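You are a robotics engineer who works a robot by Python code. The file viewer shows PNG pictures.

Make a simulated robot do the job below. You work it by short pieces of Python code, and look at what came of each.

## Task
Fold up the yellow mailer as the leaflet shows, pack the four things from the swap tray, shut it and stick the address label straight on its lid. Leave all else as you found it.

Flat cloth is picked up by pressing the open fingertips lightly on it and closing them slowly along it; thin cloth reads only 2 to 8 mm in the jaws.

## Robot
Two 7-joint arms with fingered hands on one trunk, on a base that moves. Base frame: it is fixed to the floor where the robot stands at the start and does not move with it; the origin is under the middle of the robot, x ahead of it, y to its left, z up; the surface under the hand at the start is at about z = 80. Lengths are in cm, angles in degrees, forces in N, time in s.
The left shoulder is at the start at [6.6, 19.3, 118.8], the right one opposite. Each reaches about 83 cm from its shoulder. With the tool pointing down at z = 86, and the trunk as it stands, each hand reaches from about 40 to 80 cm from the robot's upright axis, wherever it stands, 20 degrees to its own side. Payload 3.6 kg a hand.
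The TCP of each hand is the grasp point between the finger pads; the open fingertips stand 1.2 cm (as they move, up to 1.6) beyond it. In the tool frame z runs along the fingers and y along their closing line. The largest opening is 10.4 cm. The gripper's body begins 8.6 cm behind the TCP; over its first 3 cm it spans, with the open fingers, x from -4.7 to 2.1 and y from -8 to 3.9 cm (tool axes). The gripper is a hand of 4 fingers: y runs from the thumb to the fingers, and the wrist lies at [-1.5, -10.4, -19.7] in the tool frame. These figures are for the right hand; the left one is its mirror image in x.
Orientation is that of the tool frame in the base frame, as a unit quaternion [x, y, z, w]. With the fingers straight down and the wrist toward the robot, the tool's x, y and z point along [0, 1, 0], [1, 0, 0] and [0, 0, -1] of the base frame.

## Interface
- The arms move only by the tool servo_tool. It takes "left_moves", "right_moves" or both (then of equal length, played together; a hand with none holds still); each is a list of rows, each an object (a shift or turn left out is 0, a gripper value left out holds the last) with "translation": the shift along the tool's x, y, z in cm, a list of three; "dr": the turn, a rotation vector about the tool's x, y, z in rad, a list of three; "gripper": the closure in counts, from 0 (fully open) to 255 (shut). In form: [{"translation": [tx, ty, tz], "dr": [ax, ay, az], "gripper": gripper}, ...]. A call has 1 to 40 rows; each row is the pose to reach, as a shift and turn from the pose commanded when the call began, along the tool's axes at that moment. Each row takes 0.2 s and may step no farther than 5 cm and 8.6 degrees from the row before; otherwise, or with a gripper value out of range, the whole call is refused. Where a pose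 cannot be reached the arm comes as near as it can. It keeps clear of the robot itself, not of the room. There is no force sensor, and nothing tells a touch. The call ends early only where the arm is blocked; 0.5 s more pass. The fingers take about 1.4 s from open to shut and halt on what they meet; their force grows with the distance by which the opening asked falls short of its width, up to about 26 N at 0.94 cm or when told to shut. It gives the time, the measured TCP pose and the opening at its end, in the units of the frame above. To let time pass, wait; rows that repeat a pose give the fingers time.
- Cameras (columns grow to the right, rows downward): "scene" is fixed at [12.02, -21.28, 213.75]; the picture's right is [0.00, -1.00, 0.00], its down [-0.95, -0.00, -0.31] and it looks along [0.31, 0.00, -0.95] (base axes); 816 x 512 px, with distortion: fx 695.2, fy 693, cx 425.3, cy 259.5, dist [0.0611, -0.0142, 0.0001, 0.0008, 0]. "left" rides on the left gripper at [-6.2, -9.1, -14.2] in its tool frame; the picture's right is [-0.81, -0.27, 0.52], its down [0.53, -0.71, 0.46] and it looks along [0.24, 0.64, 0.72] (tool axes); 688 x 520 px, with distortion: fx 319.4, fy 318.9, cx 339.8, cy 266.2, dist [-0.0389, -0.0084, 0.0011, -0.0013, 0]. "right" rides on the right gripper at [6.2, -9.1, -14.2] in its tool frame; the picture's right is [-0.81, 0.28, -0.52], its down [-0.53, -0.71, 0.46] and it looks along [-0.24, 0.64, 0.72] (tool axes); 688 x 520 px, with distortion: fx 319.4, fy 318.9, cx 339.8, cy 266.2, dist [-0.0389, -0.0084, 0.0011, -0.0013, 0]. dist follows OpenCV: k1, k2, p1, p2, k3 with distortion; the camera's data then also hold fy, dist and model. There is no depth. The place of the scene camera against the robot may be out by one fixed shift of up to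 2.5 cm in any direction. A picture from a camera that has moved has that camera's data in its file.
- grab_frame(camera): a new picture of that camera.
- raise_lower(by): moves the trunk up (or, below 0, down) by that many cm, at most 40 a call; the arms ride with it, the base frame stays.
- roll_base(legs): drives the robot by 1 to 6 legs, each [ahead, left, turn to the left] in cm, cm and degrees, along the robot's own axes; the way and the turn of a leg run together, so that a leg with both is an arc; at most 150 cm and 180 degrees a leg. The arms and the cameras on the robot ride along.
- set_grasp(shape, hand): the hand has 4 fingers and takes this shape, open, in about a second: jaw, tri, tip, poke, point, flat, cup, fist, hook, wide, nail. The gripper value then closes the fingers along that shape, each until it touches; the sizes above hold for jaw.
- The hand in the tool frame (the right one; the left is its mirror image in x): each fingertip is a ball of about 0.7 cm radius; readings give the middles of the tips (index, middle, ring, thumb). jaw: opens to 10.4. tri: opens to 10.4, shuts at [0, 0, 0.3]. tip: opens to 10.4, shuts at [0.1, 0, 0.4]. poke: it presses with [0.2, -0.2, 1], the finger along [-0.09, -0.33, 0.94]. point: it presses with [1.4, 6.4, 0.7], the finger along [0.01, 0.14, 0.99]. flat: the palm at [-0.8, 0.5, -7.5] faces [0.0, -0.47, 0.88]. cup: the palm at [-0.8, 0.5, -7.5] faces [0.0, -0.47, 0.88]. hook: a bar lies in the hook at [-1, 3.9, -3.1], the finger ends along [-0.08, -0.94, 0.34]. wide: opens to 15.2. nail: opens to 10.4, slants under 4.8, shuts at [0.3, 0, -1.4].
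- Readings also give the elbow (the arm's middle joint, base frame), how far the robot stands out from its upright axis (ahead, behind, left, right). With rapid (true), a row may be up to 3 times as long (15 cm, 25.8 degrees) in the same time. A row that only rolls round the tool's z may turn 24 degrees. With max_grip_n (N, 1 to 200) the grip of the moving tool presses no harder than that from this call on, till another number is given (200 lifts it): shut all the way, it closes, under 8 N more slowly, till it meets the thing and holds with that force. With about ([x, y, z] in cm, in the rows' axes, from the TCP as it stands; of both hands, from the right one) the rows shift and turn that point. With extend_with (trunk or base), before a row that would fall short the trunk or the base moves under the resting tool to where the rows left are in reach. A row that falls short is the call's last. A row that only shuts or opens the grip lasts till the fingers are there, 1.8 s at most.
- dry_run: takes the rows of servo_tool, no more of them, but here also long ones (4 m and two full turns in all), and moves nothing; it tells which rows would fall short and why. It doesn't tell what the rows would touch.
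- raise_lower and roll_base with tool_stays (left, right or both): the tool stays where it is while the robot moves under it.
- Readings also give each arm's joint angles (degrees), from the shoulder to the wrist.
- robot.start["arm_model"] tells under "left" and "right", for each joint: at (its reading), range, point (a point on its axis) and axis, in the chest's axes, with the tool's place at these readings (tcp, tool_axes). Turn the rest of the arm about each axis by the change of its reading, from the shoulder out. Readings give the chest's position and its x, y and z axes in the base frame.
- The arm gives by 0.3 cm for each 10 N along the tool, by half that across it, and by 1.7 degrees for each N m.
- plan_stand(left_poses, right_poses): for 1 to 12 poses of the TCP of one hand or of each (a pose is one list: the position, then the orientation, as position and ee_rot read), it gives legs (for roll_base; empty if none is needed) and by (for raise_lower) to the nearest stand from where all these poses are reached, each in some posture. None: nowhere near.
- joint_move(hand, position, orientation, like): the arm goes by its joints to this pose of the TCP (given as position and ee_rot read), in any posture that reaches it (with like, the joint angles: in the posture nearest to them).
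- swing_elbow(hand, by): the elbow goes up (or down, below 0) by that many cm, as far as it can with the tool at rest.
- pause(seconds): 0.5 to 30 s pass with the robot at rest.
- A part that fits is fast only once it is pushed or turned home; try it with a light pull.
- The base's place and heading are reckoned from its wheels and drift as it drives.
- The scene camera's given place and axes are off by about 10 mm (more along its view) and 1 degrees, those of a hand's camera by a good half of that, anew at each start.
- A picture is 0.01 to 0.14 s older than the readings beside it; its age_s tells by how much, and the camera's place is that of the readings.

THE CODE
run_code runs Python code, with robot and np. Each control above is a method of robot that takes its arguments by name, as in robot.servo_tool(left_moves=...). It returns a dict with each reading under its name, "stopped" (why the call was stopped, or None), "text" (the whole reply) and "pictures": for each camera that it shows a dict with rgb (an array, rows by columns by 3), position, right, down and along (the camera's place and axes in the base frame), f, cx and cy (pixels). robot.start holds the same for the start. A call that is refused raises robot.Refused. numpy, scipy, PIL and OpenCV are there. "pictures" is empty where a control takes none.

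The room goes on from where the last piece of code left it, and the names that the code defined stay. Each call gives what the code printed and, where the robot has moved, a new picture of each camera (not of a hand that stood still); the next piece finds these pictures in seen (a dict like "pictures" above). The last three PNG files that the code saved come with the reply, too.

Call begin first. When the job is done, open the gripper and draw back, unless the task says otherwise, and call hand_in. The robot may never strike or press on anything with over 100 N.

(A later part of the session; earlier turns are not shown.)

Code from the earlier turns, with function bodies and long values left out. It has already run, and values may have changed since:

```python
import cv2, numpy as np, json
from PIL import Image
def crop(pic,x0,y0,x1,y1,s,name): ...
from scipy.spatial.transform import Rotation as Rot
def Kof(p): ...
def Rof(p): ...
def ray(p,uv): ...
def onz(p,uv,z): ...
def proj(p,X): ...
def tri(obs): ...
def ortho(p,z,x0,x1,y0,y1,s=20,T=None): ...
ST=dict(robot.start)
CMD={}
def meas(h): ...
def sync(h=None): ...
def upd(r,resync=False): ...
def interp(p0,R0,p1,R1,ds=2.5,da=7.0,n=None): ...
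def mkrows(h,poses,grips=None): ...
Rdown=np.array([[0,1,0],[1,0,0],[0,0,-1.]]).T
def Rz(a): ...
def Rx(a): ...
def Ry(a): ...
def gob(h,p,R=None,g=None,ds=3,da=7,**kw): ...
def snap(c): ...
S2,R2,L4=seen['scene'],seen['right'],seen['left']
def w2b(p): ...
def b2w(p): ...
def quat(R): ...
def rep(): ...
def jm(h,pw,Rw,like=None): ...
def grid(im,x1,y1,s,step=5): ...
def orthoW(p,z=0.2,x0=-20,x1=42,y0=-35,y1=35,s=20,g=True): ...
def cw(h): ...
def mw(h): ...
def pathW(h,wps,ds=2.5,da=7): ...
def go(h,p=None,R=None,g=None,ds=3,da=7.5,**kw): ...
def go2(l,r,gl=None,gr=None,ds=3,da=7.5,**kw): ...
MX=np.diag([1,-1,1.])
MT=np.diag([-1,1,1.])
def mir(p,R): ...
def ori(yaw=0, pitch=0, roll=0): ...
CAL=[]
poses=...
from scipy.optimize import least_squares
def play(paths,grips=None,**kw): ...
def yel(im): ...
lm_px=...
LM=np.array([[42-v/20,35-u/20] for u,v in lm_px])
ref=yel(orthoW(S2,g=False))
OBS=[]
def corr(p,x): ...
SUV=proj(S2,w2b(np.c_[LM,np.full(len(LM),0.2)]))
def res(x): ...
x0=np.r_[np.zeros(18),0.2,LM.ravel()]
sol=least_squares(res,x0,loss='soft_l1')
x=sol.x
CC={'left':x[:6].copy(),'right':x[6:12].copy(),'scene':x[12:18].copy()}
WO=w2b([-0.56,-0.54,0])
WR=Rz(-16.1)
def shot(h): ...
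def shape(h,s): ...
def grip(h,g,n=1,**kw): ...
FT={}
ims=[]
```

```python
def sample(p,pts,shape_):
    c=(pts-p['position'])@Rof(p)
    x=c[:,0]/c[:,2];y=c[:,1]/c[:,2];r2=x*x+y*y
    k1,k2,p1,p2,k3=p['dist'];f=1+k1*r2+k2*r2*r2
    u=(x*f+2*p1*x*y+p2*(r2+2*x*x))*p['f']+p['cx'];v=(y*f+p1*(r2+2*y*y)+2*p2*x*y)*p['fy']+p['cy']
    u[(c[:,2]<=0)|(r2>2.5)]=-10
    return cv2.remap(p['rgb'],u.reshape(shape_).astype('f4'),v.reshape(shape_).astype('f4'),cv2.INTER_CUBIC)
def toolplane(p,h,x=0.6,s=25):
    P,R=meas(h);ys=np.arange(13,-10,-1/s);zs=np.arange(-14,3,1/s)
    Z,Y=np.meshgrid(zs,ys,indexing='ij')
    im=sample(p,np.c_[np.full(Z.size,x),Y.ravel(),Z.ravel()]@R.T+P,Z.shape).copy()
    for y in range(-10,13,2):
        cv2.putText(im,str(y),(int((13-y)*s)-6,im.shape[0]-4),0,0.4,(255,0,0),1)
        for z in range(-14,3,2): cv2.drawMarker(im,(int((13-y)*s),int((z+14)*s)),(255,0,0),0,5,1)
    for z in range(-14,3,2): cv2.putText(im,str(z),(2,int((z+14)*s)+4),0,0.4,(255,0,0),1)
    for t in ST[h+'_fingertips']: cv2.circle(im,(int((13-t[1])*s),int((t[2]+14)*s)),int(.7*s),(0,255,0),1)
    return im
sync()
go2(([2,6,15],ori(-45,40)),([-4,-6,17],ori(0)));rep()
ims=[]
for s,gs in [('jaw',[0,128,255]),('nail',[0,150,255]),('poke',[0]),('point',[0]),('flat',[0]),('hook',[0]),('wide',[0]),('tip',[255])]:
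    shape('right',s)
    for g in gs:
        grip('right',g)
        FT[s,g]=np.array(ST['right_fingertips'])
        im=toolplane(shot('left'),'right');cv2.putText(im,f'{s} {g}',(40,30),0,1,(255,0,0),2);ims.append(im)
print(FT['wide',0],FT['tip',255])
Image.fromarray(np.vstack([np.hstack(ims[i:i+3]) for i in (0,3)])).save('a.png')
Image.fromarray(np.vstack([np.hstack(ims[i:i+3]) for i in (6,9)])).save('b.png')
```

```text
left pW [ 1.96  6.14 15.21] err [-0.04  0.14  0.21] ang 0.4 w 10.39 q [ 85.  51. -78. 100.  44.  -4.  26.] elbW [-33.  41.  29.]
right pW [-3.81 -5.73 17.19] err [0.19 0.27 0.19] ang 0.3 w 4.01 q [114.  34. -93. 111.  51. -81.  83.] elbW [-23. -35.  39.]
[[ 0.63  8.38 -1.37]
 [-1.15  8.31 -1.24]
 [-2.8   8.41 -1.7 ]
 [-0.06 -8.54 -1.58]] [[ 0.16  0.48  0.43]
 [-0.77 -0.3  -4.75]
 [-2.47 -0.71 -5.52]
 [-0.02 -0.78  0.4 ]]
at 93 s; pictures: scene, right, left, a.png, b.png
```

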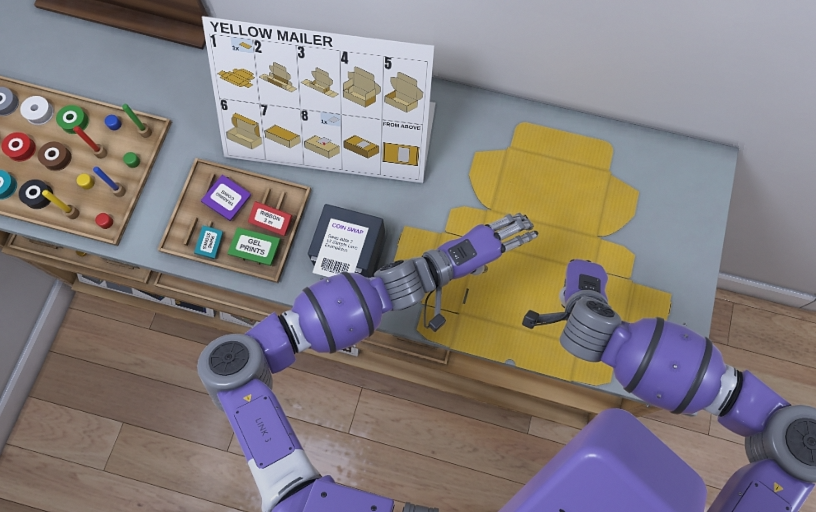

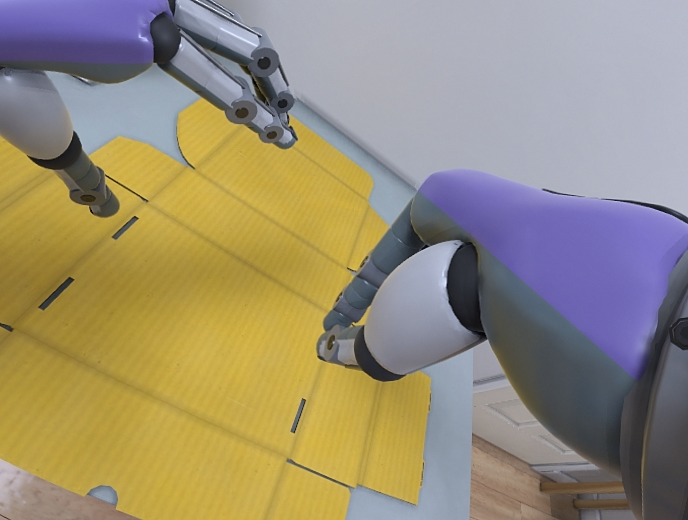

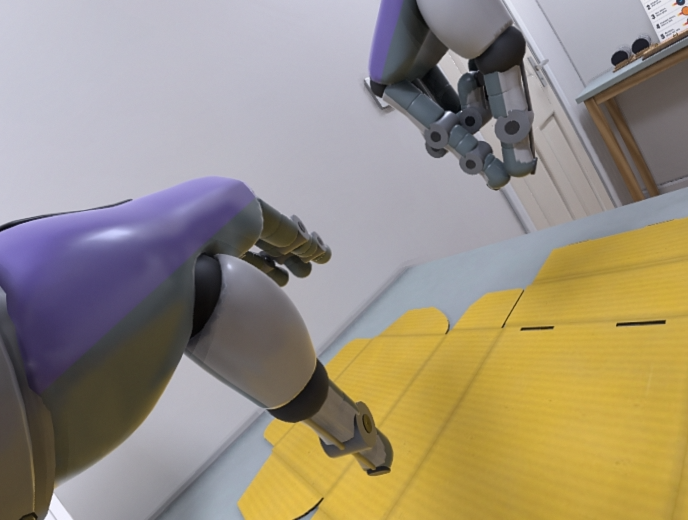

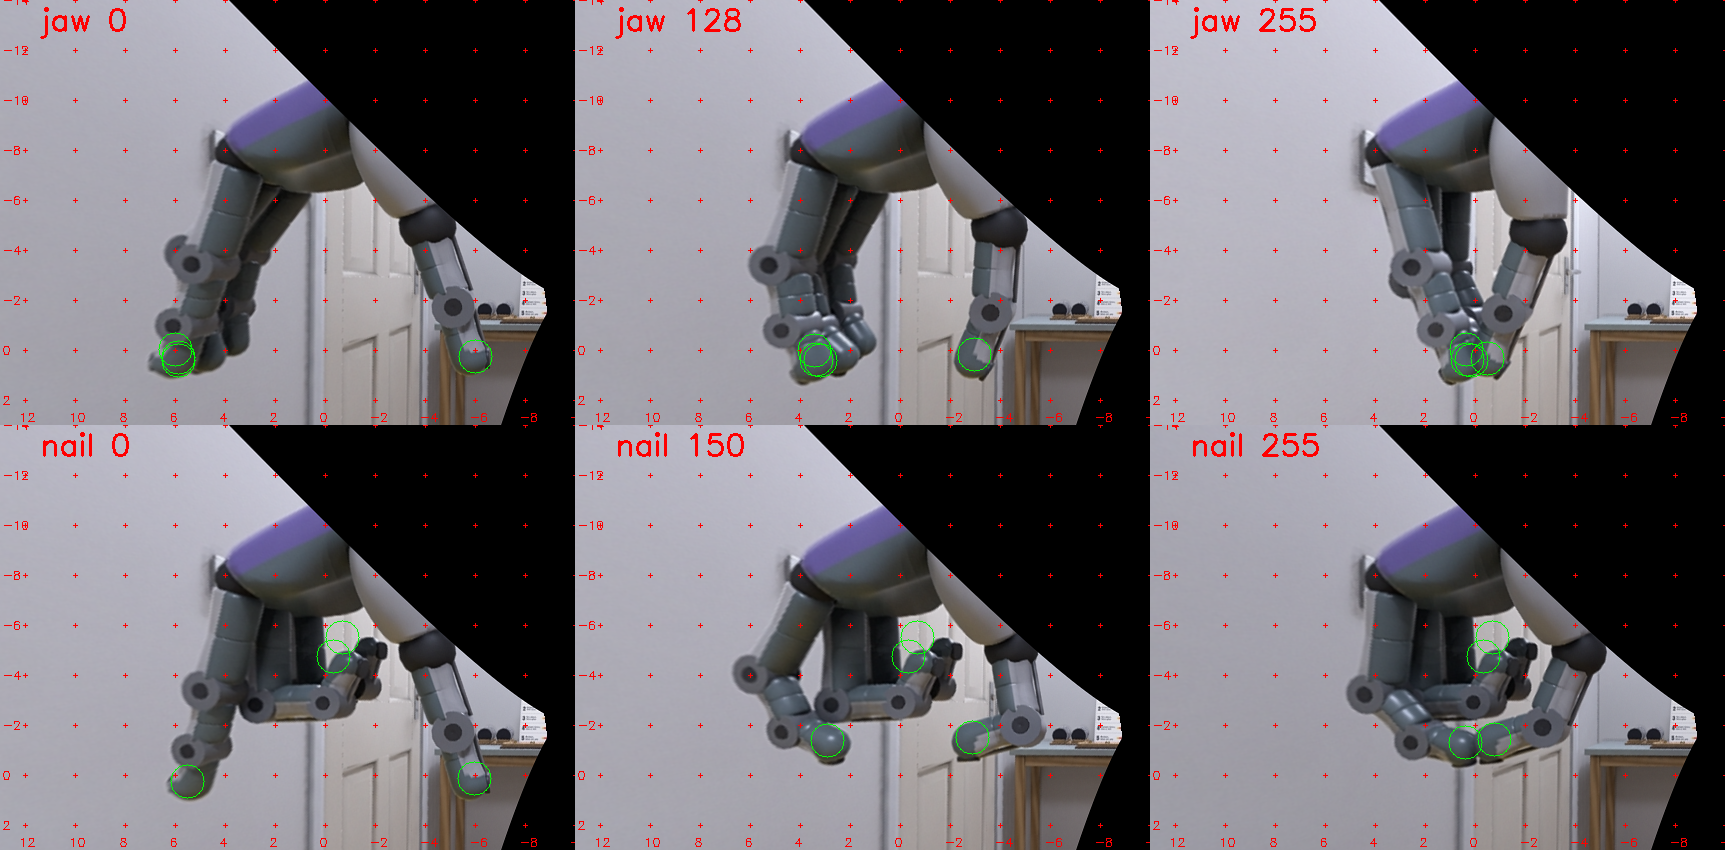

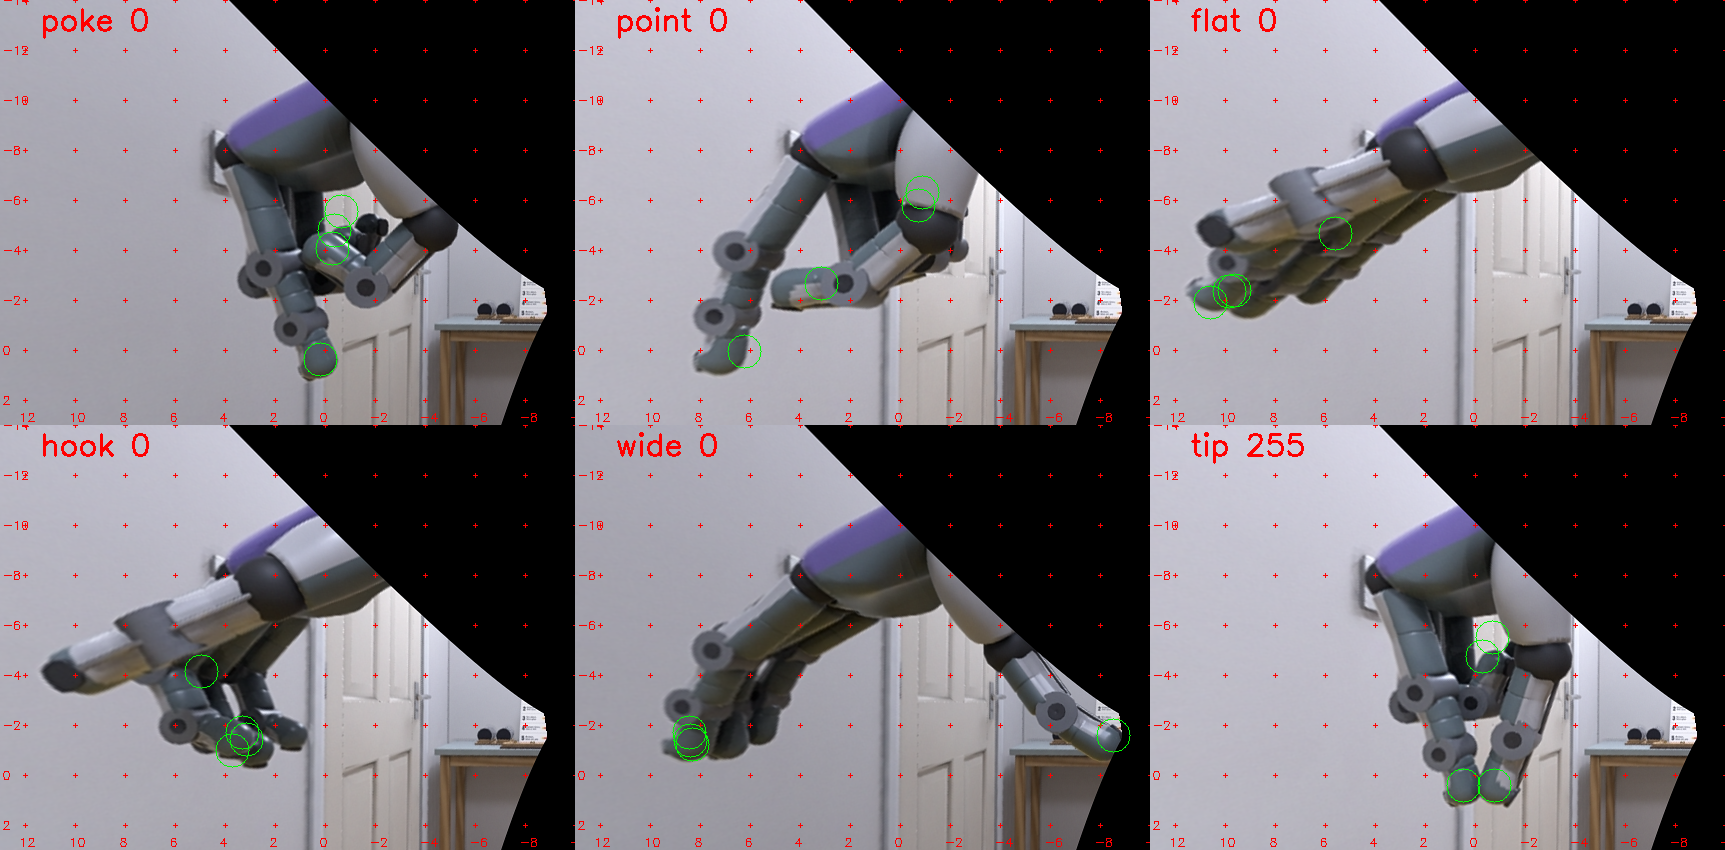

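```python
def tipW(h,i=0):
    p,R=mw(h);return p+R@np.array(ST[h+'_fingertips'][i])
def sx(h,v): return np.array(v,float)*([1,1,1] if h=='right' else [-1,1,1])
POKE=[0.19,0.11,0.3];POINT=[1.35,5.87,0.35]
def at(h,off,p,R): return np.array(p,float)-R@sx(h,off),R
def fix(hs=('left','right')):
    # in free air: remove the leftover between my book-keeping and the reading
    T={h:CMD[h] for h in hs}
    for h in hs: sync(h)
    play({h:[T[h]] for h in hs})
sync()
go2(([-2,14,12],ori(-45,25)),([-2,-12,12],ori(45,25)))
shape('left','poke');shape('right','poke')
RL,RR=ori(-45,25),ori(45,25)
go2(at('left',POKE,[0,8,2.2],RL),at('right',POKE,[0,-8,2.2],RR));fix();rep()
for z in [1.6,1.3,1.1,0.9,0.7,0.5]:
    go2(at('left',POKE,[0,8,z],RL),at('right',POKE,[0,-8,z],RR))
    print(z,tipW('left'),ST['left_fingertips'][0],(mw('left')[0]-cw('left')[0]),'|',tipW('right'),ST['right_fingertips'][0],(mw('right')[0]-cw('right')[0]))
    if min(tipW('left')[2],tipW('right')[2])>z+0.3: break
```

```text
left pW [-0.16  8.39  2.43] err [-0.14  0.1   0.  ] ang 0.3 w 0.03 q [ 87.  47. -93.  90.  45.  -5.  24.] elbW [-31.  39.  28.]
right pW [ 0.   -8.49  2.47] err [ 0.03 -0.19  0.04] ang 0.3 w 0.01 q [ 85.  47. -91.  93.  21.  -8.  49.] elbW [-30. -41.  28.]
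1.6 [-0.48  8.27  1.69] [-0.32, -0.04, 0.23] [-0.27  0.24  0.08] | [-0.04 -7.9   1.43] [0.26, 0.07, 0.32] [ 0.03  0.07 -0.14]
1.3 [-0.25  8.29  1.46] [-0.32, -0.04, 0.23] [-0.04  0.27  0.15] | [ 0.03 -7.99  1.3 ] [0.26, 0.07, 0.32] [ 0.1  -0.03  0.03]
1.1 [-0.44  8.46  1.22] [-0.27, -0.13, 0.28] [-0.22  0.36  0.2 ] | [ 0.04 -7.95  1.11] [0.26, 0.07, 0.32] [0.1  0.02 0.04]
0.9 [-0.36  8.32  1.22] [-0.19, 0.09, 0.27] [-0.34  0.3   0.3 ] | [ 0.02 -8.01  1.09] [0.26, 0.07, 0.32] [ 0.09 -0.04  0.22]
0.7 [-0.36  8.32  1.2 ] [-0.19, 0.09, 0.27] [-0.34  0.3   0.48] | [ 0.03 -8.    1.08] [0.26, 0.07, 0.32] [ 0.1  -0.04  0.41]
at 103 s; pictures: scene, right, left
```

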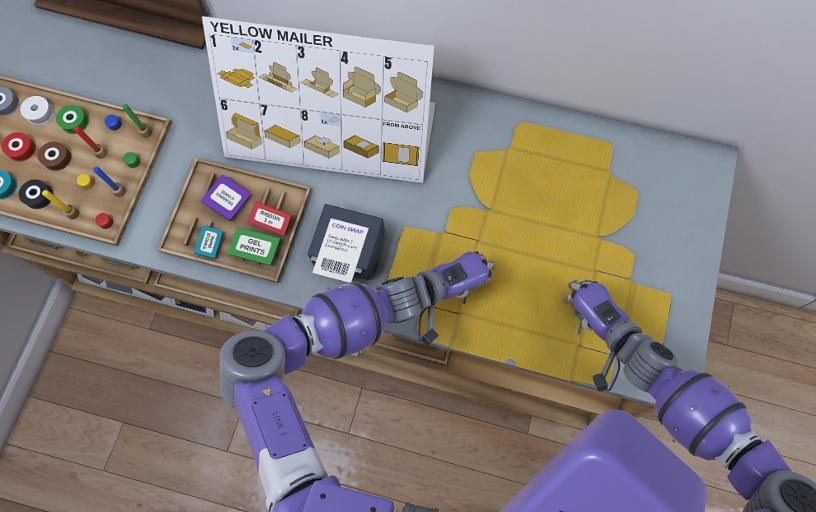

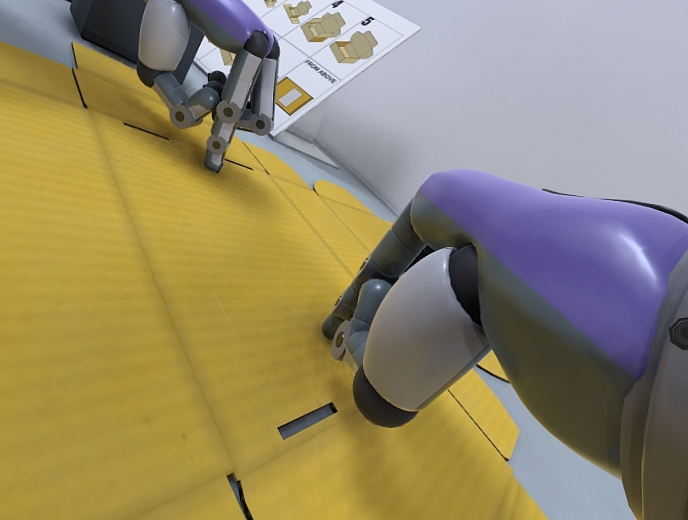

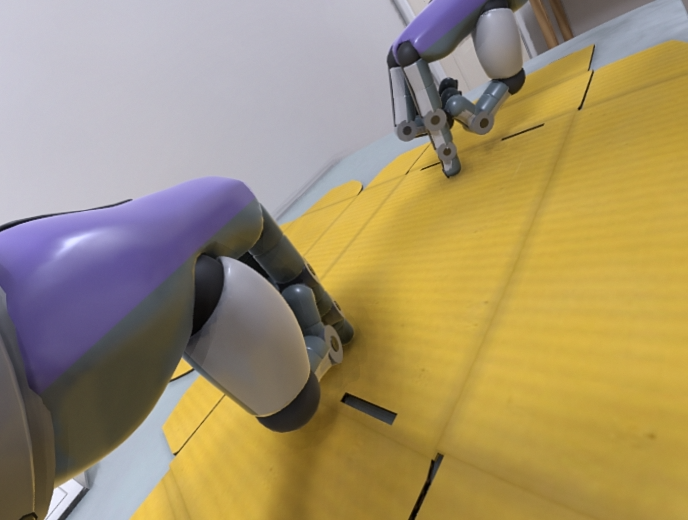

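```python
WO[2]=79.97
def trim(hs=('left','right'),k=0.4):
    for h in ([hs] if isinstance(hs,str) else hs):
        p,R=meas(h);c,Rc=CMD[h]
        CMD[h]=(c+k*(p-c),Rc@Rot.from_rotvec(k*Rot.from_matrix(Rc.T@R).as_rotvec()).as_matrix())
def rel(h,d): return cw(h)[0]+np.array(d,float),None
go2(rel('left',[-3.5,0,0.1]),rel('right',[-3.5,0,0.1]),ds=0.7);rep()
go2(rel('left',[0,0,3]),rel('right',[0,0,3]));rep();trim()
S=shot('scene');Image.fromarray(orthoW(S,x0=-25,s=16)).save('a.png')
```

```text
left pW [-3.81  8.48  1.16] err [-0.29  0.19  0.35] ang 0.5 w 0.03 q [ 75.  50. -82.  97.  39.  -8.  24.] elbW [-35.  41.  26.]
right pW [-3.35 -8.37  1.07] err [ 0.18 -0.08  0.26] ang 0.4 w 0.01 q [ 76.  50. -84.  98.  16. -12.  48.] elbW [-33. -42.  25.]
left pW [-3.76  8.53  3.79] err [-0.24  0.23 -0.02] ang 0.2 w 0.03 q [ 78.  53. -82. 101.  41. -12.  24.] elbW [-35.  41.  27.]
right pW [-3.28 -8.32  3.91] err [ 0.24 -0.02  0.1 ] ang 0.4 w 0.01 q [ 81.  52. -87. 103.  20. -14.  47.] elbW [-32. -43.  27.]
at 106 s; pictures: scene, right, left, a.png
```

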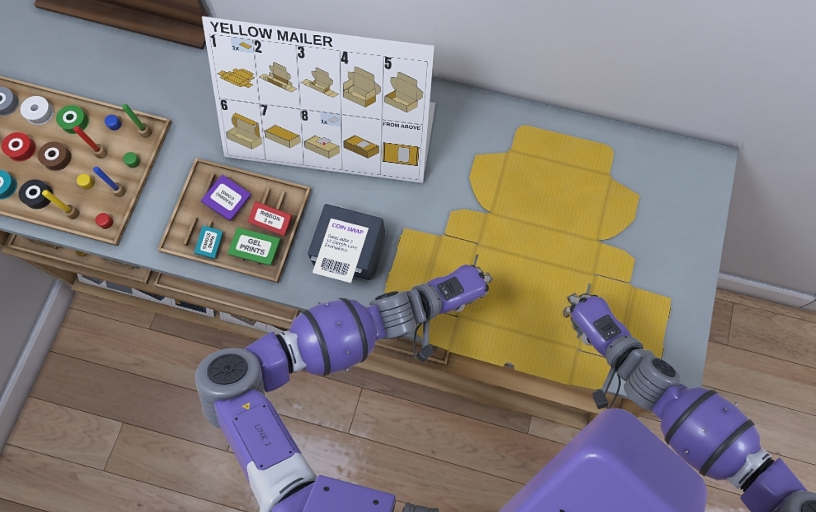

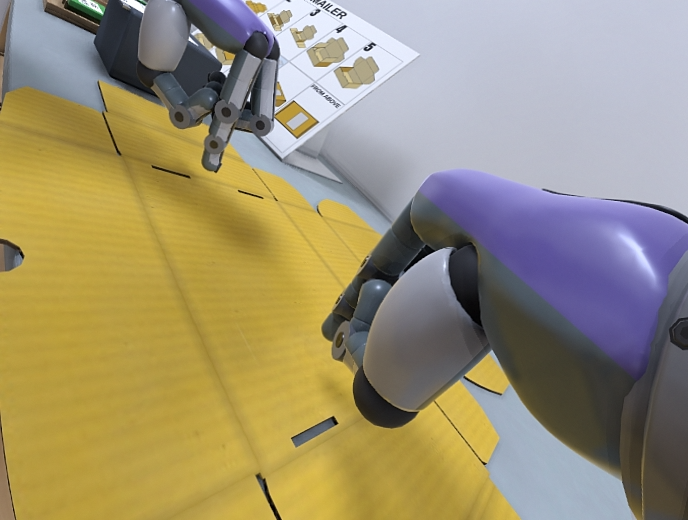

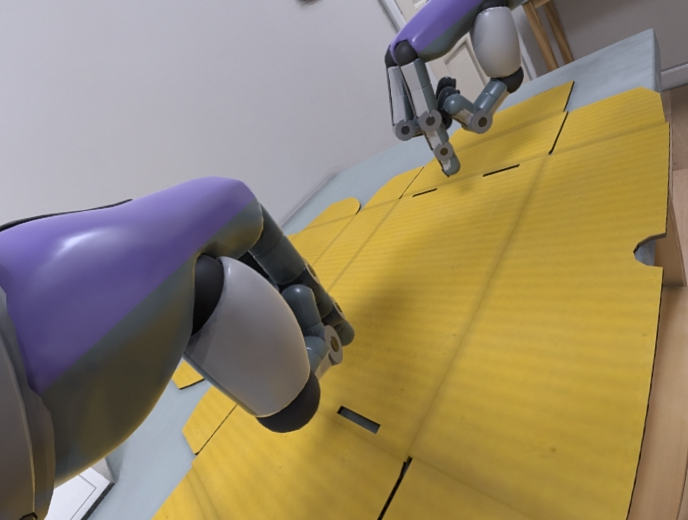

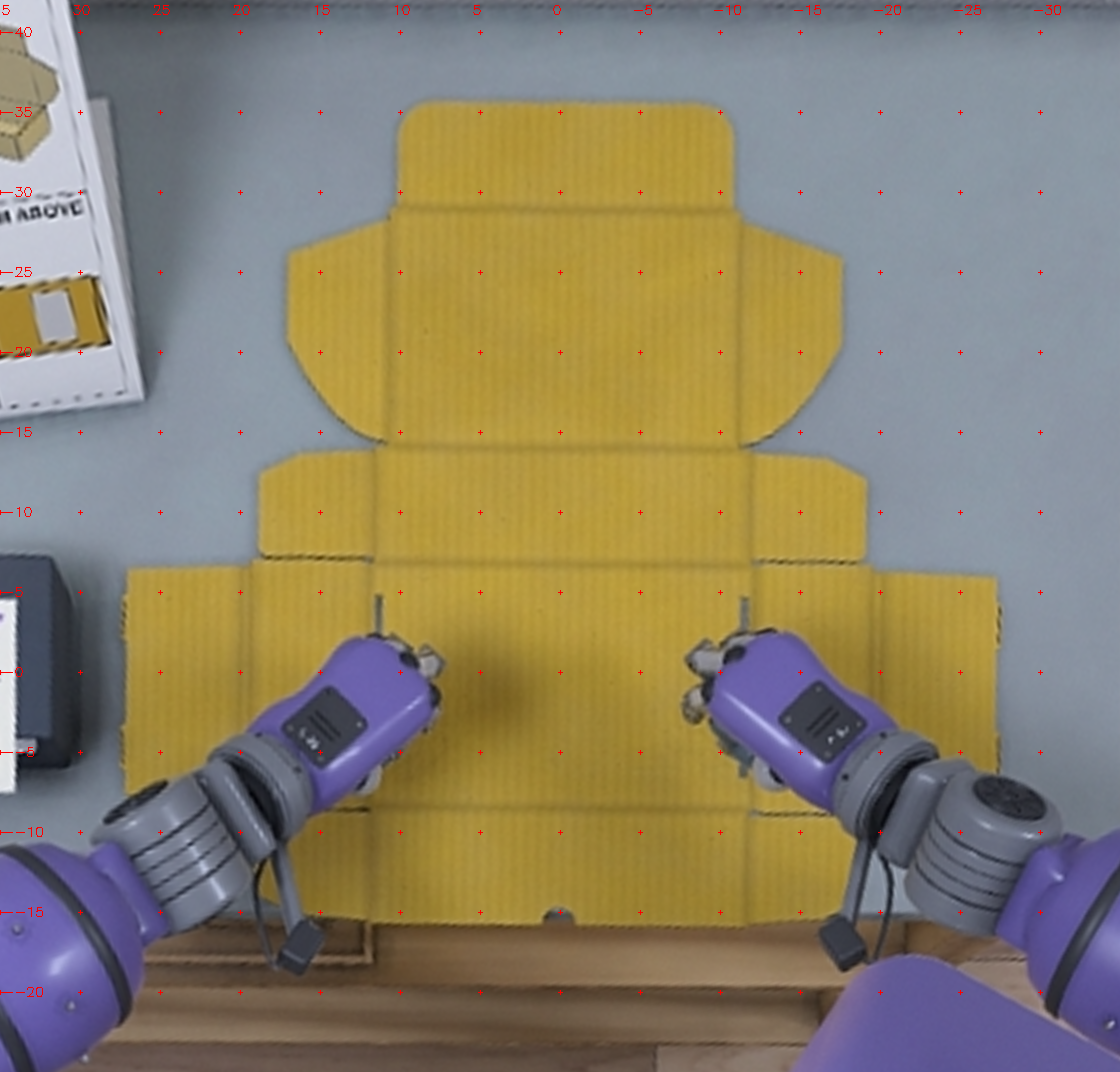

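```python
A_,B_,H_=7.65,12.05,7.25
def rect(x0,x1,y0,y1): return [(x0,y0),(x1,y0),(x1,y1),(x0,y1)]
PAN={'base':(None,None,None,rect(-A_,A_,-B_,B_)),
 'front':('base',(-A_,0),(0,1),rect(-14.9,-A_,-11.8,11.8)),
 'back':('base',(A_,0),(0,-1),rect(A_,14.9,-11.8,11.8)),
 'lid':('back',(14.9,0),(0,-1),rect(14.9,29.9,-11.05,11.05)),
 'tuck':('lid',(29.9,0),(0,-1),[(29.9,-10.55),(34.8,-10.55),(36.1,-10),(36.7,-8.6),(36.7,8.6),(36.1,10),(34.8,10.55),(29.9,10.55)])}
for n,s in (('L',1),('R',-1)):
    for m,par,t in (('f','front',-1),('b','back',1)):
        PAN['e'+m+n]=(par,(0,11.8*s),(s,0),[(t*a,s*b) for a,b in [(7.95,11.8),(7.95,18.8),(8.2,19.05),(13.1,19.05),(14.35,16.6),(14.6,11.8)]])
    PAN['side'+n]=('base',(0,B_*s),(s,0),rect(-7.75,7.75,B_*s,19.3*s))
    PAN['sp'+n]=('side'+n,(0,19.3*s),(s,0),rect(-7.45,7.45,19.3*s,19.95*s))
    PAN['in'+n]=('sp'+n,(0,19.95*s),(s,0),[(a,s*b) for a,b in [(-7.4,19.95),(-7.1,27.2),(-5.4,27.2),(-5.3,27.45),(-2.8,27.45),(-2.7,27.2),(2.7,27.2),(2.8,27.45),(5.3,27.45),(5.4,27.2),(7.1,27.2),(7.4,19.95)]])
    PAN['w'+n]=('lid',(0,11.05*s),(s,0),[(a,s*b) for a,b in [(15.2,11.05),(15.8,12.8),(17.3,14.5),(19,15.9),(21.3,17.35),(27,17.35),(29.1,11.05)]])
BOX={'x':-0.8,'y':0,'yaw':0}
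def ptf(n,st):
    par,o,ax,_=PAN[n]
    if par is None:
        return Rz(st['yaw'])@Rx(st.get('roll',0))@Ry(st.get('pitch',0)),np.array([st['x'],st['y'],0.15+st.get('z',0)])
    R,t=ptf(par,st);o=np.r_[o,0.];Q=Rot.from_rotvec(np.r_[ax,0.]*np.radians(st.get(n,0))).as_matrix()
    return R@Q,t+R@(o-Q@o)
def ppt(n,xy,st=None,off=0):
    R,t=ptf(n,st or BOX);xy=np.array(xy,float)
    return (np.c_[xy.reshape(-1,2),np.full(xy.size//2,off)]@R.T+t).reshape(xy.shape[:-1]+(3,))
def poly(n,st=None): return ppt(n,PAN[n][3],st)
def overlay(p,st=None,s=2,names=None,roi=None,marks=()):
    im=cv2.resize(p['rgb'],None,fx=s,fy=s,interpolation=cv2.INTER_CUBIC)
    for n in (PAN if names is None else names):
        P=poly(n,st);P=np.vstack([np.linspace(P[i],P[(i+1)%len(P)],8) for i in range(len(P))])
        c=(w2b(P)-p['position'])@Rof(p);ok=(c[:,2]>1)&(np.hypot(c[:,0],c[:,1])<1.6*c[:,2])
        uv=(proj(p,w2b(P))+0.5)*s-0.5
        for i in range(len(P)-1):
            if ok[i] and ok[i+1]: cv2.line(im,tuple((uv[i]*16).astype(int)),tuple((uv[i+1]*16).astype(int)),(255,0,0),1,cv2.LINE_AA,4)
    for m in marks: cv2.drawMarker(im,tuple(((proj(p,w2b(m))[0]+.5)*s).astype(int)),(0,255,0),0,10,1)
    if roi: im=im[roi[1]*s:roi[3]*s,roi[0]*s:roi[2]*s]
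    return im
def save(im,n): Image.fromarray(np.ascontiguousarray(im)).save(n+'.png')
FLAT=[-1.01,10.54,-1.91]
go2(([-6,14,8],ori(-45,0)),([-6,-14,8],ori(45,0)));trim()
shape('left','flat');shape('right','flat')
RL,RR=ori(-45,-10),ori(45,-10)
go2(at('left',FLAT,[2,6,2],RL),at('right',FLAT,[2,-6,2],RR));trim();rep()
for z in [1.1,0.8,0.5]:
    go2(at('left',FLAT,[2,6,z],RL),at('right',FLAT,[2,-6,z],RR))
    print(z,tipW('left',1),ST['left_fingertips'][1],(mw('left')[0]-cw('left')[0]),'|',tipW('right',1),ST['right_fingertips'][1],(mw('right')[0]-cw('right')[0]))
go2(rel('left',[-3,0,0]),rel('right',[-3,0,0]),ds=0.7);rep()
save(overlay(shot('scene'),s=3,roi=(340,90,740,420)),'a')
```

```text
left pW [-6.17 13.14  2.01] err [0.07 0.17 0.04] ang 0.3 w 9.63 q [ 101.   46. -101.   96.   72.  -44.   11.] elbW [-29.  39.  33.]
right pW [ -6.18 -12.71   2.15] err [0.07 0.09 0.12] ang 0.2 w 0.01 q [ 118.   40. -124.   98.   74.  -32.   24.] elbW [-25. -38.  39.]
1.1 [2.26 6.22 1.03] [1.16, 10.59, -1.9] [ 0.08  0.1  -0.03] | [ 2.22 -6.04  1.05] [-1.17, 10.64, -1.88] [ 0.06 -0.02  0.01]
0.8 [2.29 6.33 0.91] [1.16, 10.59, -1.9] [0.12 0.22 0.12] | [ 2.3  -5.95  0.98] [-1.15, 10.73, -2.05] [ 0.07 -0.02  0.07]
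0.5 [2.29 5.97 0.78] [1.04, 10.73, -1.98] [0.08 0.03 0.19] | [ 2.19 -5.79  0.91] [-1.08, 10.77, -2.11] [-0.01  0.05  0.2 ]
left pW [-9.36 12.97  0.59] err [-0.07  0.11  0.14] ang 0.6 w 9.63 q [  98.   48. -101.  102.   64.  -43.   17.] elbW [-30.  40.  32.]
right pW [ -9.28 -12.95   0.58] err [ 0.   -0.09  0.13] ang 0.5 w 0.01 q [ 114.   43. -123.  104.   62.  -33.   34.] elbW [-26. -40.  38.]
at 114 s; pictures: scene, right, left, a.png
```

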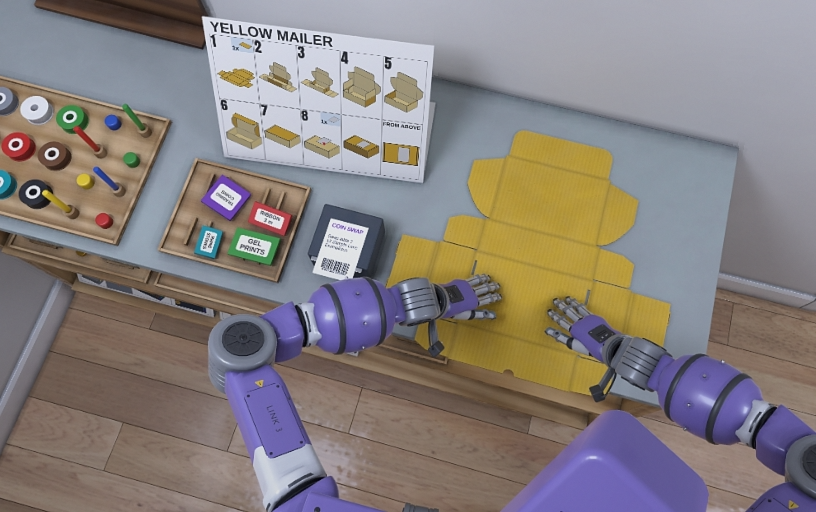

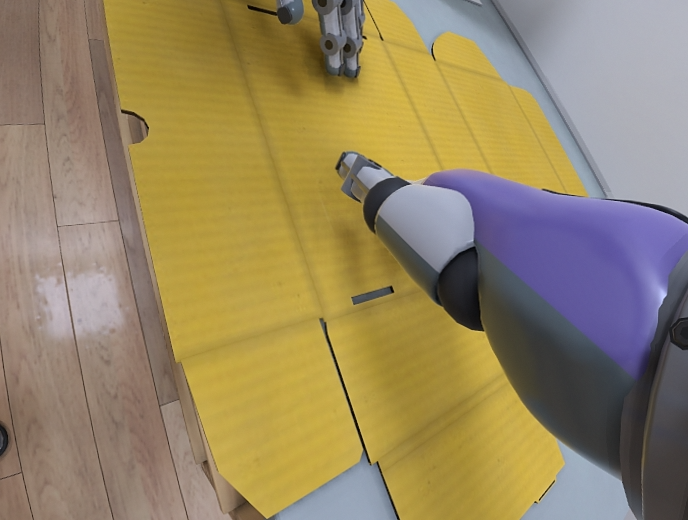

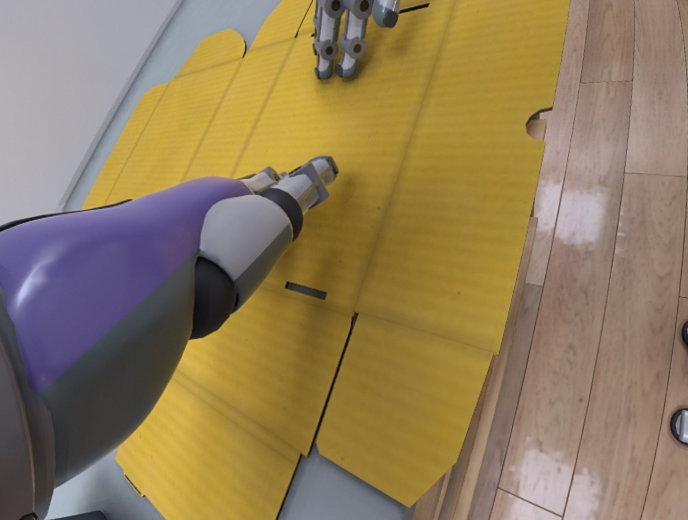

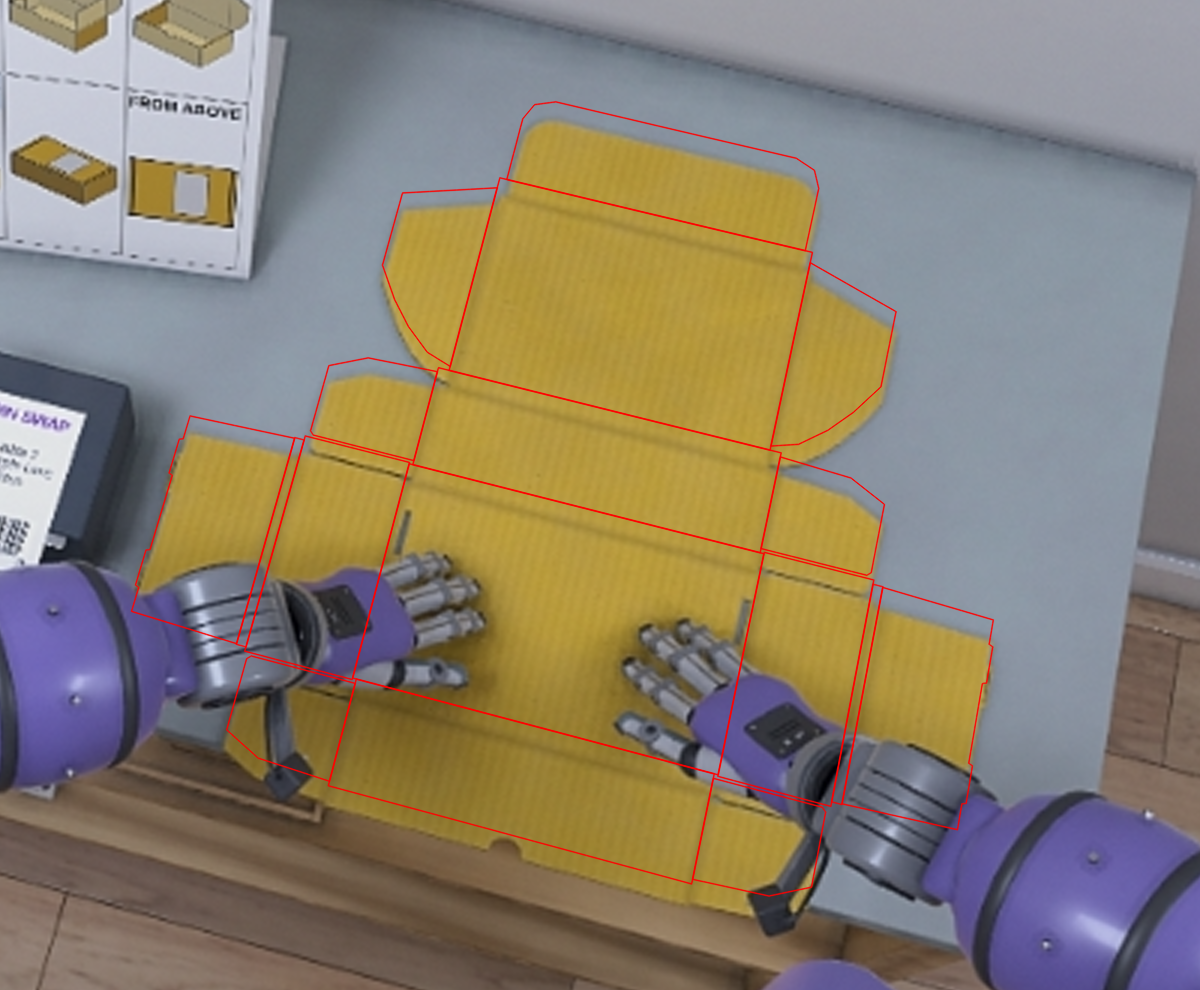

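```python
def ymask(im):
    im=im.astype('f4');s=im.sum(2)/3+10
    return np.clip((((im[...,0]+im[...,1])/2-im[...,2])/s-0.15)/0.4,0,1)*(im[...,1]>0.66*im[...,0])*(im[...,0]>im[...,1])
def edgefit(pics,keys,st=None,names=None,iters=4,rng=8,verbose=True):
    # fit model silhouette to yellow/non-yellow edges
    st=dict(st or BOX)
    for it in range(iters):
        obs=[]
        for p in pics:
            ym=ymask(p['rgb']).astype('f4');Hh,Ww=ym.shape
            sil=np.zeros((Hh*2,Ww*2),'u1')
            for n in PAN:
                P=poly(n,st);P=np.vstack([np.linspace(P[i],P[(i+1)%len(P)],8) for i in range(len(P))])
                c=(w2b(P)-p['position'])@Rof(p);ok=(c[:,2]>1)&(np.hypot(c[:,0],c[:,1])<1.7*c[:,2])
                if ok.sum()>2: cv2.fillPoly(sil,[((proj(p,w2b(P[ok]))+.5)*2).astype('i4')],1)
            for n in (names or PAN):
                F=np.array(PAN[n][3],float)
                for i in range(len(F)):
                    a,b=F[i],F[(i+1)%len(F)];Ln=np.linalg.norm(b-a)
                    if Ln<1: continue
                    t=np.linspace(0,1,int(Ln/0.7)+2)[1:-1];Q=a+(b-a)*t[:,None]
                    X=w2b(ppt(n,Q,st));c=(X-p['position'])@Rof(p)
                    uv=proj(p,X);d=proj(p,w2b(ppt(n,Q+(b-a)/Ln*0.1,st)))-uv
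                    d/=np.linalg.norm(d,axis=1)[:,None]+1e-9;nr=np.c_[d[:,1],-d[:,0]]
                    for q,u,m,cc in zip(Q,uv,nr,c):
                        if cc[2]<1 or np.hypot(cc[0],cc[1])>1.4*cc[2] or not(rng+3<u[0]<Ww-rng-3 and rng+3<u[1]<Hh-rng-3): continue
                        s1=sil[int((u[1]+3*m[1])*2+1),int((u[0]+3*m[0])*2+1)];s2=sil[int((u[1]-3*m[1])*2+1),int((u[0]-3*m[0])*2+1)]
                        if s1==s2: continue
                        if s1: m=-m
                        ss=np.arange(-rng,rng+.1,.5);pp=(u+ss[:,None]*m).astype('f4')
                        v=cv2.remap(ym,pp[:,:1],pp[:,1:],cv2.INTER_LINEAR).ravel()
                        k=np.where((v[:-1]>=.5)&(v[1:]<.5))[0]
                        if len(k)==0: continue
                        k=k[np.argmin(abs(ss[k]))];e=ss[k]+.5*(v[k]-.5)/(v[k]-v[k+1])
                        obs.append((id(p),n,q,u+e*m,m))
        G={}
        for o in obs: G.setdefault(o[:2],[]).append(o[2:])
        G={k:[np.array(z) for z in zip(*v)] for k,v in G.items()};PD={id(p):p for p in pics}
        x0=np.array([st.get(k,0.) for k in keys],float)
        def f(x):
            s=dict(st);s.update(zip(keys,x))
            return np.concatenate([((proj(PD[k[0]],w2b(ppt(k[1],v[0],s)))-v[1])*v[2]).sum(1) for k,v in G.items()]+[(x-x0)*0.05])
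        so=least_squares(f,x0,loss='cauchy',f_scale=1.0);st.update(zip(keys,[round(float(v),2) for v in so.x]))
    if verbose: print({k:st[k] for k in keys},'n',len(obs),'med',round(float(np.median(abs(so.fun))),2))
    return st
BOX['x']=-2.1
BOX=edgefit([shot('scene')],['x','y','yaw'])
print(ST['left_fingertips'],ST['right_fingertips'])
for k in range(2):
    go2(rel('left',[-1.5,0,0]),rel('right',[-1.5,0,0]),ds=0.5)
    BOX=edgefit([shot('scene')],['x','y','yaw']);print(tipW('left',1),tipW('right',1))
```

```text
{'x': -2.28, 'y': -0.13, 'yaw': -0.3} n 217 med 0.51
[[-1.29, 9.55, -2.54], [1.01, 10.62, -2.02], [3.2, 9.73, -2.4], [-4.02, 5.73, -4.71]] [[1.06, 9.37, -2.08], [-1.1, 10.66, -1.94], [-3.18, 9.74, -2.4], [4.1, 5.46, -4.65]]
{'x': -2.6, 'y': -0.13, 'yaw': -0.4} n 216 med 0.51
[-2.26  6.08  0.9 ] [-2.49 -6.18  0.85]
{'x': -3.05, 'y': -0.12, 'yaw': -0.2} n 222 med 0.51
[-3.86  6.18  0.72] [-3.78 -6.08  0.93]
at 116 s; pictures: scene, right, left
```

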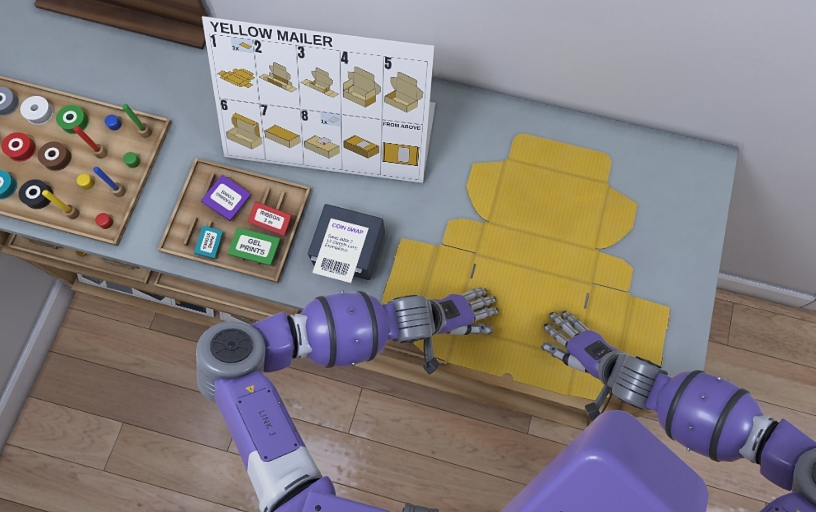

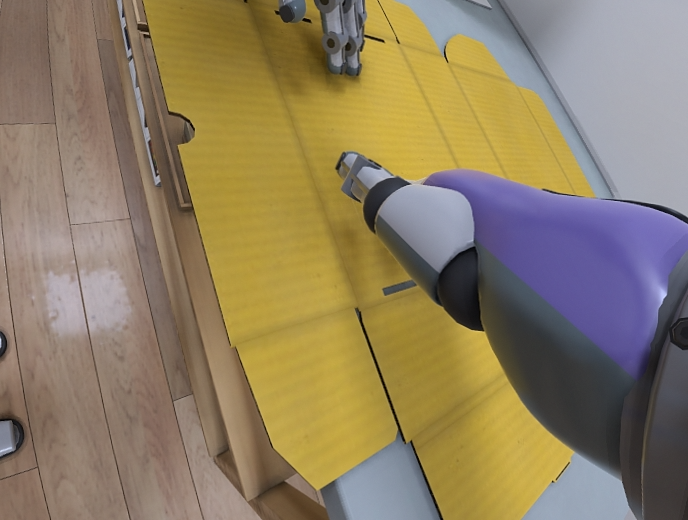

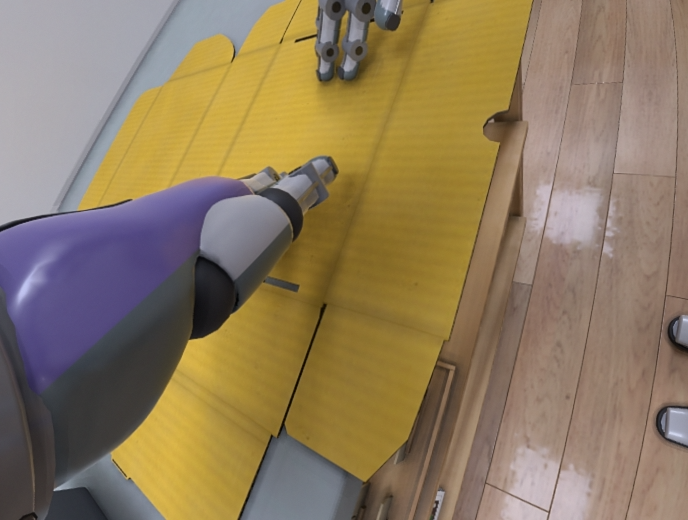

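```python
go2(rel('left',[0,0,5]),rel('right',[0,0,5]));trim()
CUR=[(3.0,-2.9),(0.6,-3.0),(-0.4,-4.7)]
HS={('jaw',0):([(4.9,-3.5),(5.6,-1.1),(5.85,.33)],None,[(0.3,-4.1,-4.9),(0,-5.3,-1.7),(0,-5.86,.24)]),
('jaw',128):([(4.8,-3.4),(4.3,-.9),(3.25,.37)],None,[(0.3,-4,-4.9),(0,-3.8,-1.5),(0,-3.26,.33)]),
('jaw',255):([(2.2,-3.3),(1.3,-.9),(.5,.34)],None,[(0.3,-2.6,-4.8),(0,-1.4,-1.5),(0,-.6,.22)]),
('wide',0):([(7.2,-5),(8.3,-2.8),(8.4,-1.35)],None,[(0.3,-4.3,-5),(0,-6.6,-2.6),(0,-8.5,-1.6)]),
('flat',0):([(7.4,-5.3),(9.2,-3.4),(10.2,-2.1)],None,[(2.3,0.8,-7.6),(3.3,3.9,-5.8),(4,5.6,-4.7)]),
('hook',0):([(6.6,-4.3),(5.2,-2.1),(3.4,-1.3)],None,[(2.9,0.3,-7.2),(4.2,3.2,-5.3),(5,4.75,-4.1)]),
('poke',0):([(2.1,-3.3),(1.0,-.9),(.1,.3)],CUR,[(0.5,-4.2,-4.8),(0.6,-1.9,-2.5),(0.7,-.3,-4.1)]),
('point',0):([(5.5,-3.9),(6.1,-1.3),(5.9,.35)],CUR,[(1,-1.6,-4.8),(1.5,1.1,-2.6),(1.8,3,-2.7)]),
('nail',0):([(4.7,-3.4),(5.3,-1),(5.8,.17)],CUR,[(0.3,-4.1,-4.9),(0,-5.3,-1.7),(0,-5.88,.14)]),
('nail',150):([(5.7,-4),(4.5,-1.8),(2.96,-1.38)],CUR,[(0.3,-4.4,-4.9),(0.1,-4.9,-2),(0.1,-2.9,-1.5)]),
('nail',255):([(4.1,-3.2),(2.3,-1.4),(.53,-1.23)],CUR,[(0.3,-4.2,-4.9),(0.3,-2.9,-1.9),(0.3,-.73,-1.4)]),
('tip',0):([(4.7,-3.4),(5.3,-1),(5.8,.17)],CUR,[(0.3,-4.1,-4.9),(0,-5.3,-1.7),(0,-5.88,.14)]),
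('tip',255):([(2.3,-3.2),(1.2,-.9),(.5,.43)],CUR,[(0.3,-2.7,-4.8),(0,-1.7,-1.4),(0,-.78,.4)])}
def spheres(sh,g=0):
    ks=sorted(k[1] for k in HS if k[0]==sh);g=min(max(g,ks[0]),ks[-1])
    a=max(k for k in ks if k<=g);b=min(k for k in ks if k>=g);t=0 if a==b else (g-a)/(b-a)
    f=lambda i:np.array(HS[sh,a][i] or HS[sh,a][0])*(1-t)+np.array(HS[sh,b][i] or HS[sh,b][0])*t
    I,O,T=f(0),f(1),f(2);out=[]
    def chain(n,pts,rs):
        for i in range(len(pts)-1):
            for u in np.linspace(0,1,4)[:-1]: out.append((n,np.array(pts[i])*(1-u)+np.array(pts[i+1])*u,rs[i]*(1-u)+rs[i+1]*u))
        out.append((n+'T',np.array(pts[-1],float),rs[-1]))
    xi={'point':1.35,'poke':.2,'flat':1.1,'nail':.2,'tip':.15}.get(sh,.6)
    for n,x0,x1,J in (('idx',.8,xi,I),('mid',-1,-1.1,O),('ring',-2.9,-2.8,O)):
        chain(n,[(x0,3.5,-7.9)]+[(x0+(x1-x0)*w,y,z) for w,(y,z) in zip((.55,.85,1),J)],[.9,.9,.8,.7])
    chain('thb',[(.6,-2,-8.5)]+list(T),[1.9,1.15,.85,.7])
    for x in (-2.7,-1.1,.3):
        for y,z in ((1.3,-8.4),(-1,-9.4),(-3.5,-11.6)): out.append(('palm',np.array([x,y,z]),2.0))
    out+=[('flange',np.array([-1.5,-6.3,-14.3]),3.6),('wrist',np.array([-1.5,-10.4,-19.7]),5.),('cam',np.array([6.4,-9.6,-14.8]),2.0),('cam',np.array([3,-8.3,-15]),1.2)]
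    return [o[0] for o in out],np.array([o[1] for o in out]),np.array([o[2] for o in out])
def hsph(h,p,R,sh,g=0):
    n,c,r=spheres(sh,g);return n,(c*sx(h,[1,1,1]))@R.T+p,r
def pdist(n,C,st):
    R,t=ptf(n,st);Lc=(C-t)@R;F=np.array(PAN[n][3],'f4')
    d=np.array([max(0,-cv2.pointPolygonTest(F,(float(a),float(b)),True)) for a,b in Lc[:,:2]])
    return np.hypot(d,Lc[:,2])-0.1
def clear(h,p,R,sh,g=0,st=None,thr=0.6):
    st=st or BOX;n,C,r=hsph(h,p,R,sh,g);out=[]
    for k in PAN:
        d=pdist(k,C,st)-r;i=np.argmin(d)
        if d[i]<thr: out.append(f'{k}:{n[i]} {d[i]:.1f}')
    dx=np.maximum(0,-15.1-C[:,0]);dy=np.maximum(0,-35.3-C[:,1]);d=np.sqrt(dx**2+dy**2+np.maximum(C[:,2],0)**2)-r;i=np.argmin(d)
    if d[i]<thr: out.append(f'table:{n[i]} {d[i]:.1f}')
    dd=np.maximum(0,np.maximum([-6.5,29,0]-C,C-[8,41.5,6]));d=np.linalg.norm(dd,axis=1)-r;i=np.argmin(d)
    if d[i]<2: out.append(f'DISP:{n[i]} {d[i]:.1f}')
    dd=np.maximum(0,np.maximum([16,25,0]-C,C-[37,70,30]));d=np.linalg.norm(dd,axis=1)-r;i=np.argmin(d)
    if d[i]<2: out.append(f'LEAF:{n[i]} {d[i]:.1f}')
    return out
def hh(l,r):
    n1,C1,r1=hsph('left',*l);n2,C2,r2=hsph('right',*r)
    D=np.linalg.norm(C1[:,None]-C2[None],axis=2)-r1[:,None]-r2[None];i,j=np.unravel_index(D.argmin(),D.shape)
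    return f'{n1[i]}-{n2[j]} {D[i,j]:.1f}'
def dry(h,wps):
    t=robot.dry_run(**{h+'_moves':mkrows(h,[(w2b(p),WR@R) for p,R in wps])})['text']
    return [l for l in t.split('\n') if 'fingertips at' not in l]
def S_(**k): s=dict(BOX);s.update(k);return s
TH128=[0,-3.26,.33]
Lh=at('left',POKE,ppt('base',(-0.5,7))+[0,0,.6],ori(-75,10))
wps=[]
for a in [-8,0,15,30,45,60,75,90,105,120]:
    st=S_(front=a);R=ori(20,np.interp(a,[0,45,120],[55,45,30]))
    P=at('right',TH128,ppt('front',(-A_-np.interp(a,[0,60],[6.2,5.6]),-4),st,off=-.8),R);wps.append(P)
    print(a,P[0],clear('right',*P,'jaw',128,S_(front=max(a,0))),clear('left',*Lh,'poke',0,st),hh((*Lh,'poke',0),(*P,'jaw',128)))
print(dry('right',wps),dry('left',[Lh]))
```

```text
-8 [-15.24  -3.53   1.35] ['front:thb 0.2'] ['base:idxT -0.2', 'table:idxT 0.0'] idx-idxT 11.0
0 [-15.41  -3.52   2.21] ['front:thb -0.5'] ['base:idxT -0.2', 'table:idxT 0.0'] idx-idxT 11.1
15 [-15.11  -3.47   3.7 ] ['front:thb -0.3'] ['base:idxT -0.2', 'table:idxT 0.0'] idx-idxT 10.5
30 [-14.42  -3.42   5.06] ['front:thb -0.0'] ['base:idxT -0.2', 'table:idxT 0.0'] idx-idx 9.6
45 [-13.4   -3.37   6.19] ['front:thbT 0.0'] ['base:idxT -0.2', 'table:idxT 0.0'] idx-idx 8.6
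60 [-12.14  -3.33   7.03] ['front:thbT -0.0'] ['base:idxT -0.2', 'table:idxT 0.0'] idx-idx 7.5
75 [-10.75  -3.29   7.66] ['front:thbT 0.0'] ['base:idxT -0.2', 'table:idxT 0.0'] idx-idx 6.5
90 [-9.22 -3.25  7.93] ['front:thbT 0.0'] ['base:idxT -0.2', 'table:idxT 0.0'] idx-idx 5.7
105 [-7.64 -3.22  7.82] ['front:thbT -0.0'] ['base:idxT -0.2', 'table:idxT 0.0'] idx-idx 5.0
120 [-6.11 -3.19  7.32] ['front:thbT -0.0'] ['base:idxT -0.2', 'front:thb 0.5', 'table:idxT 0.0'] idx-idx 4.7
['every row is in reach'] ['every row is in reach']
at 117 s; pictures: scene, right, left
```

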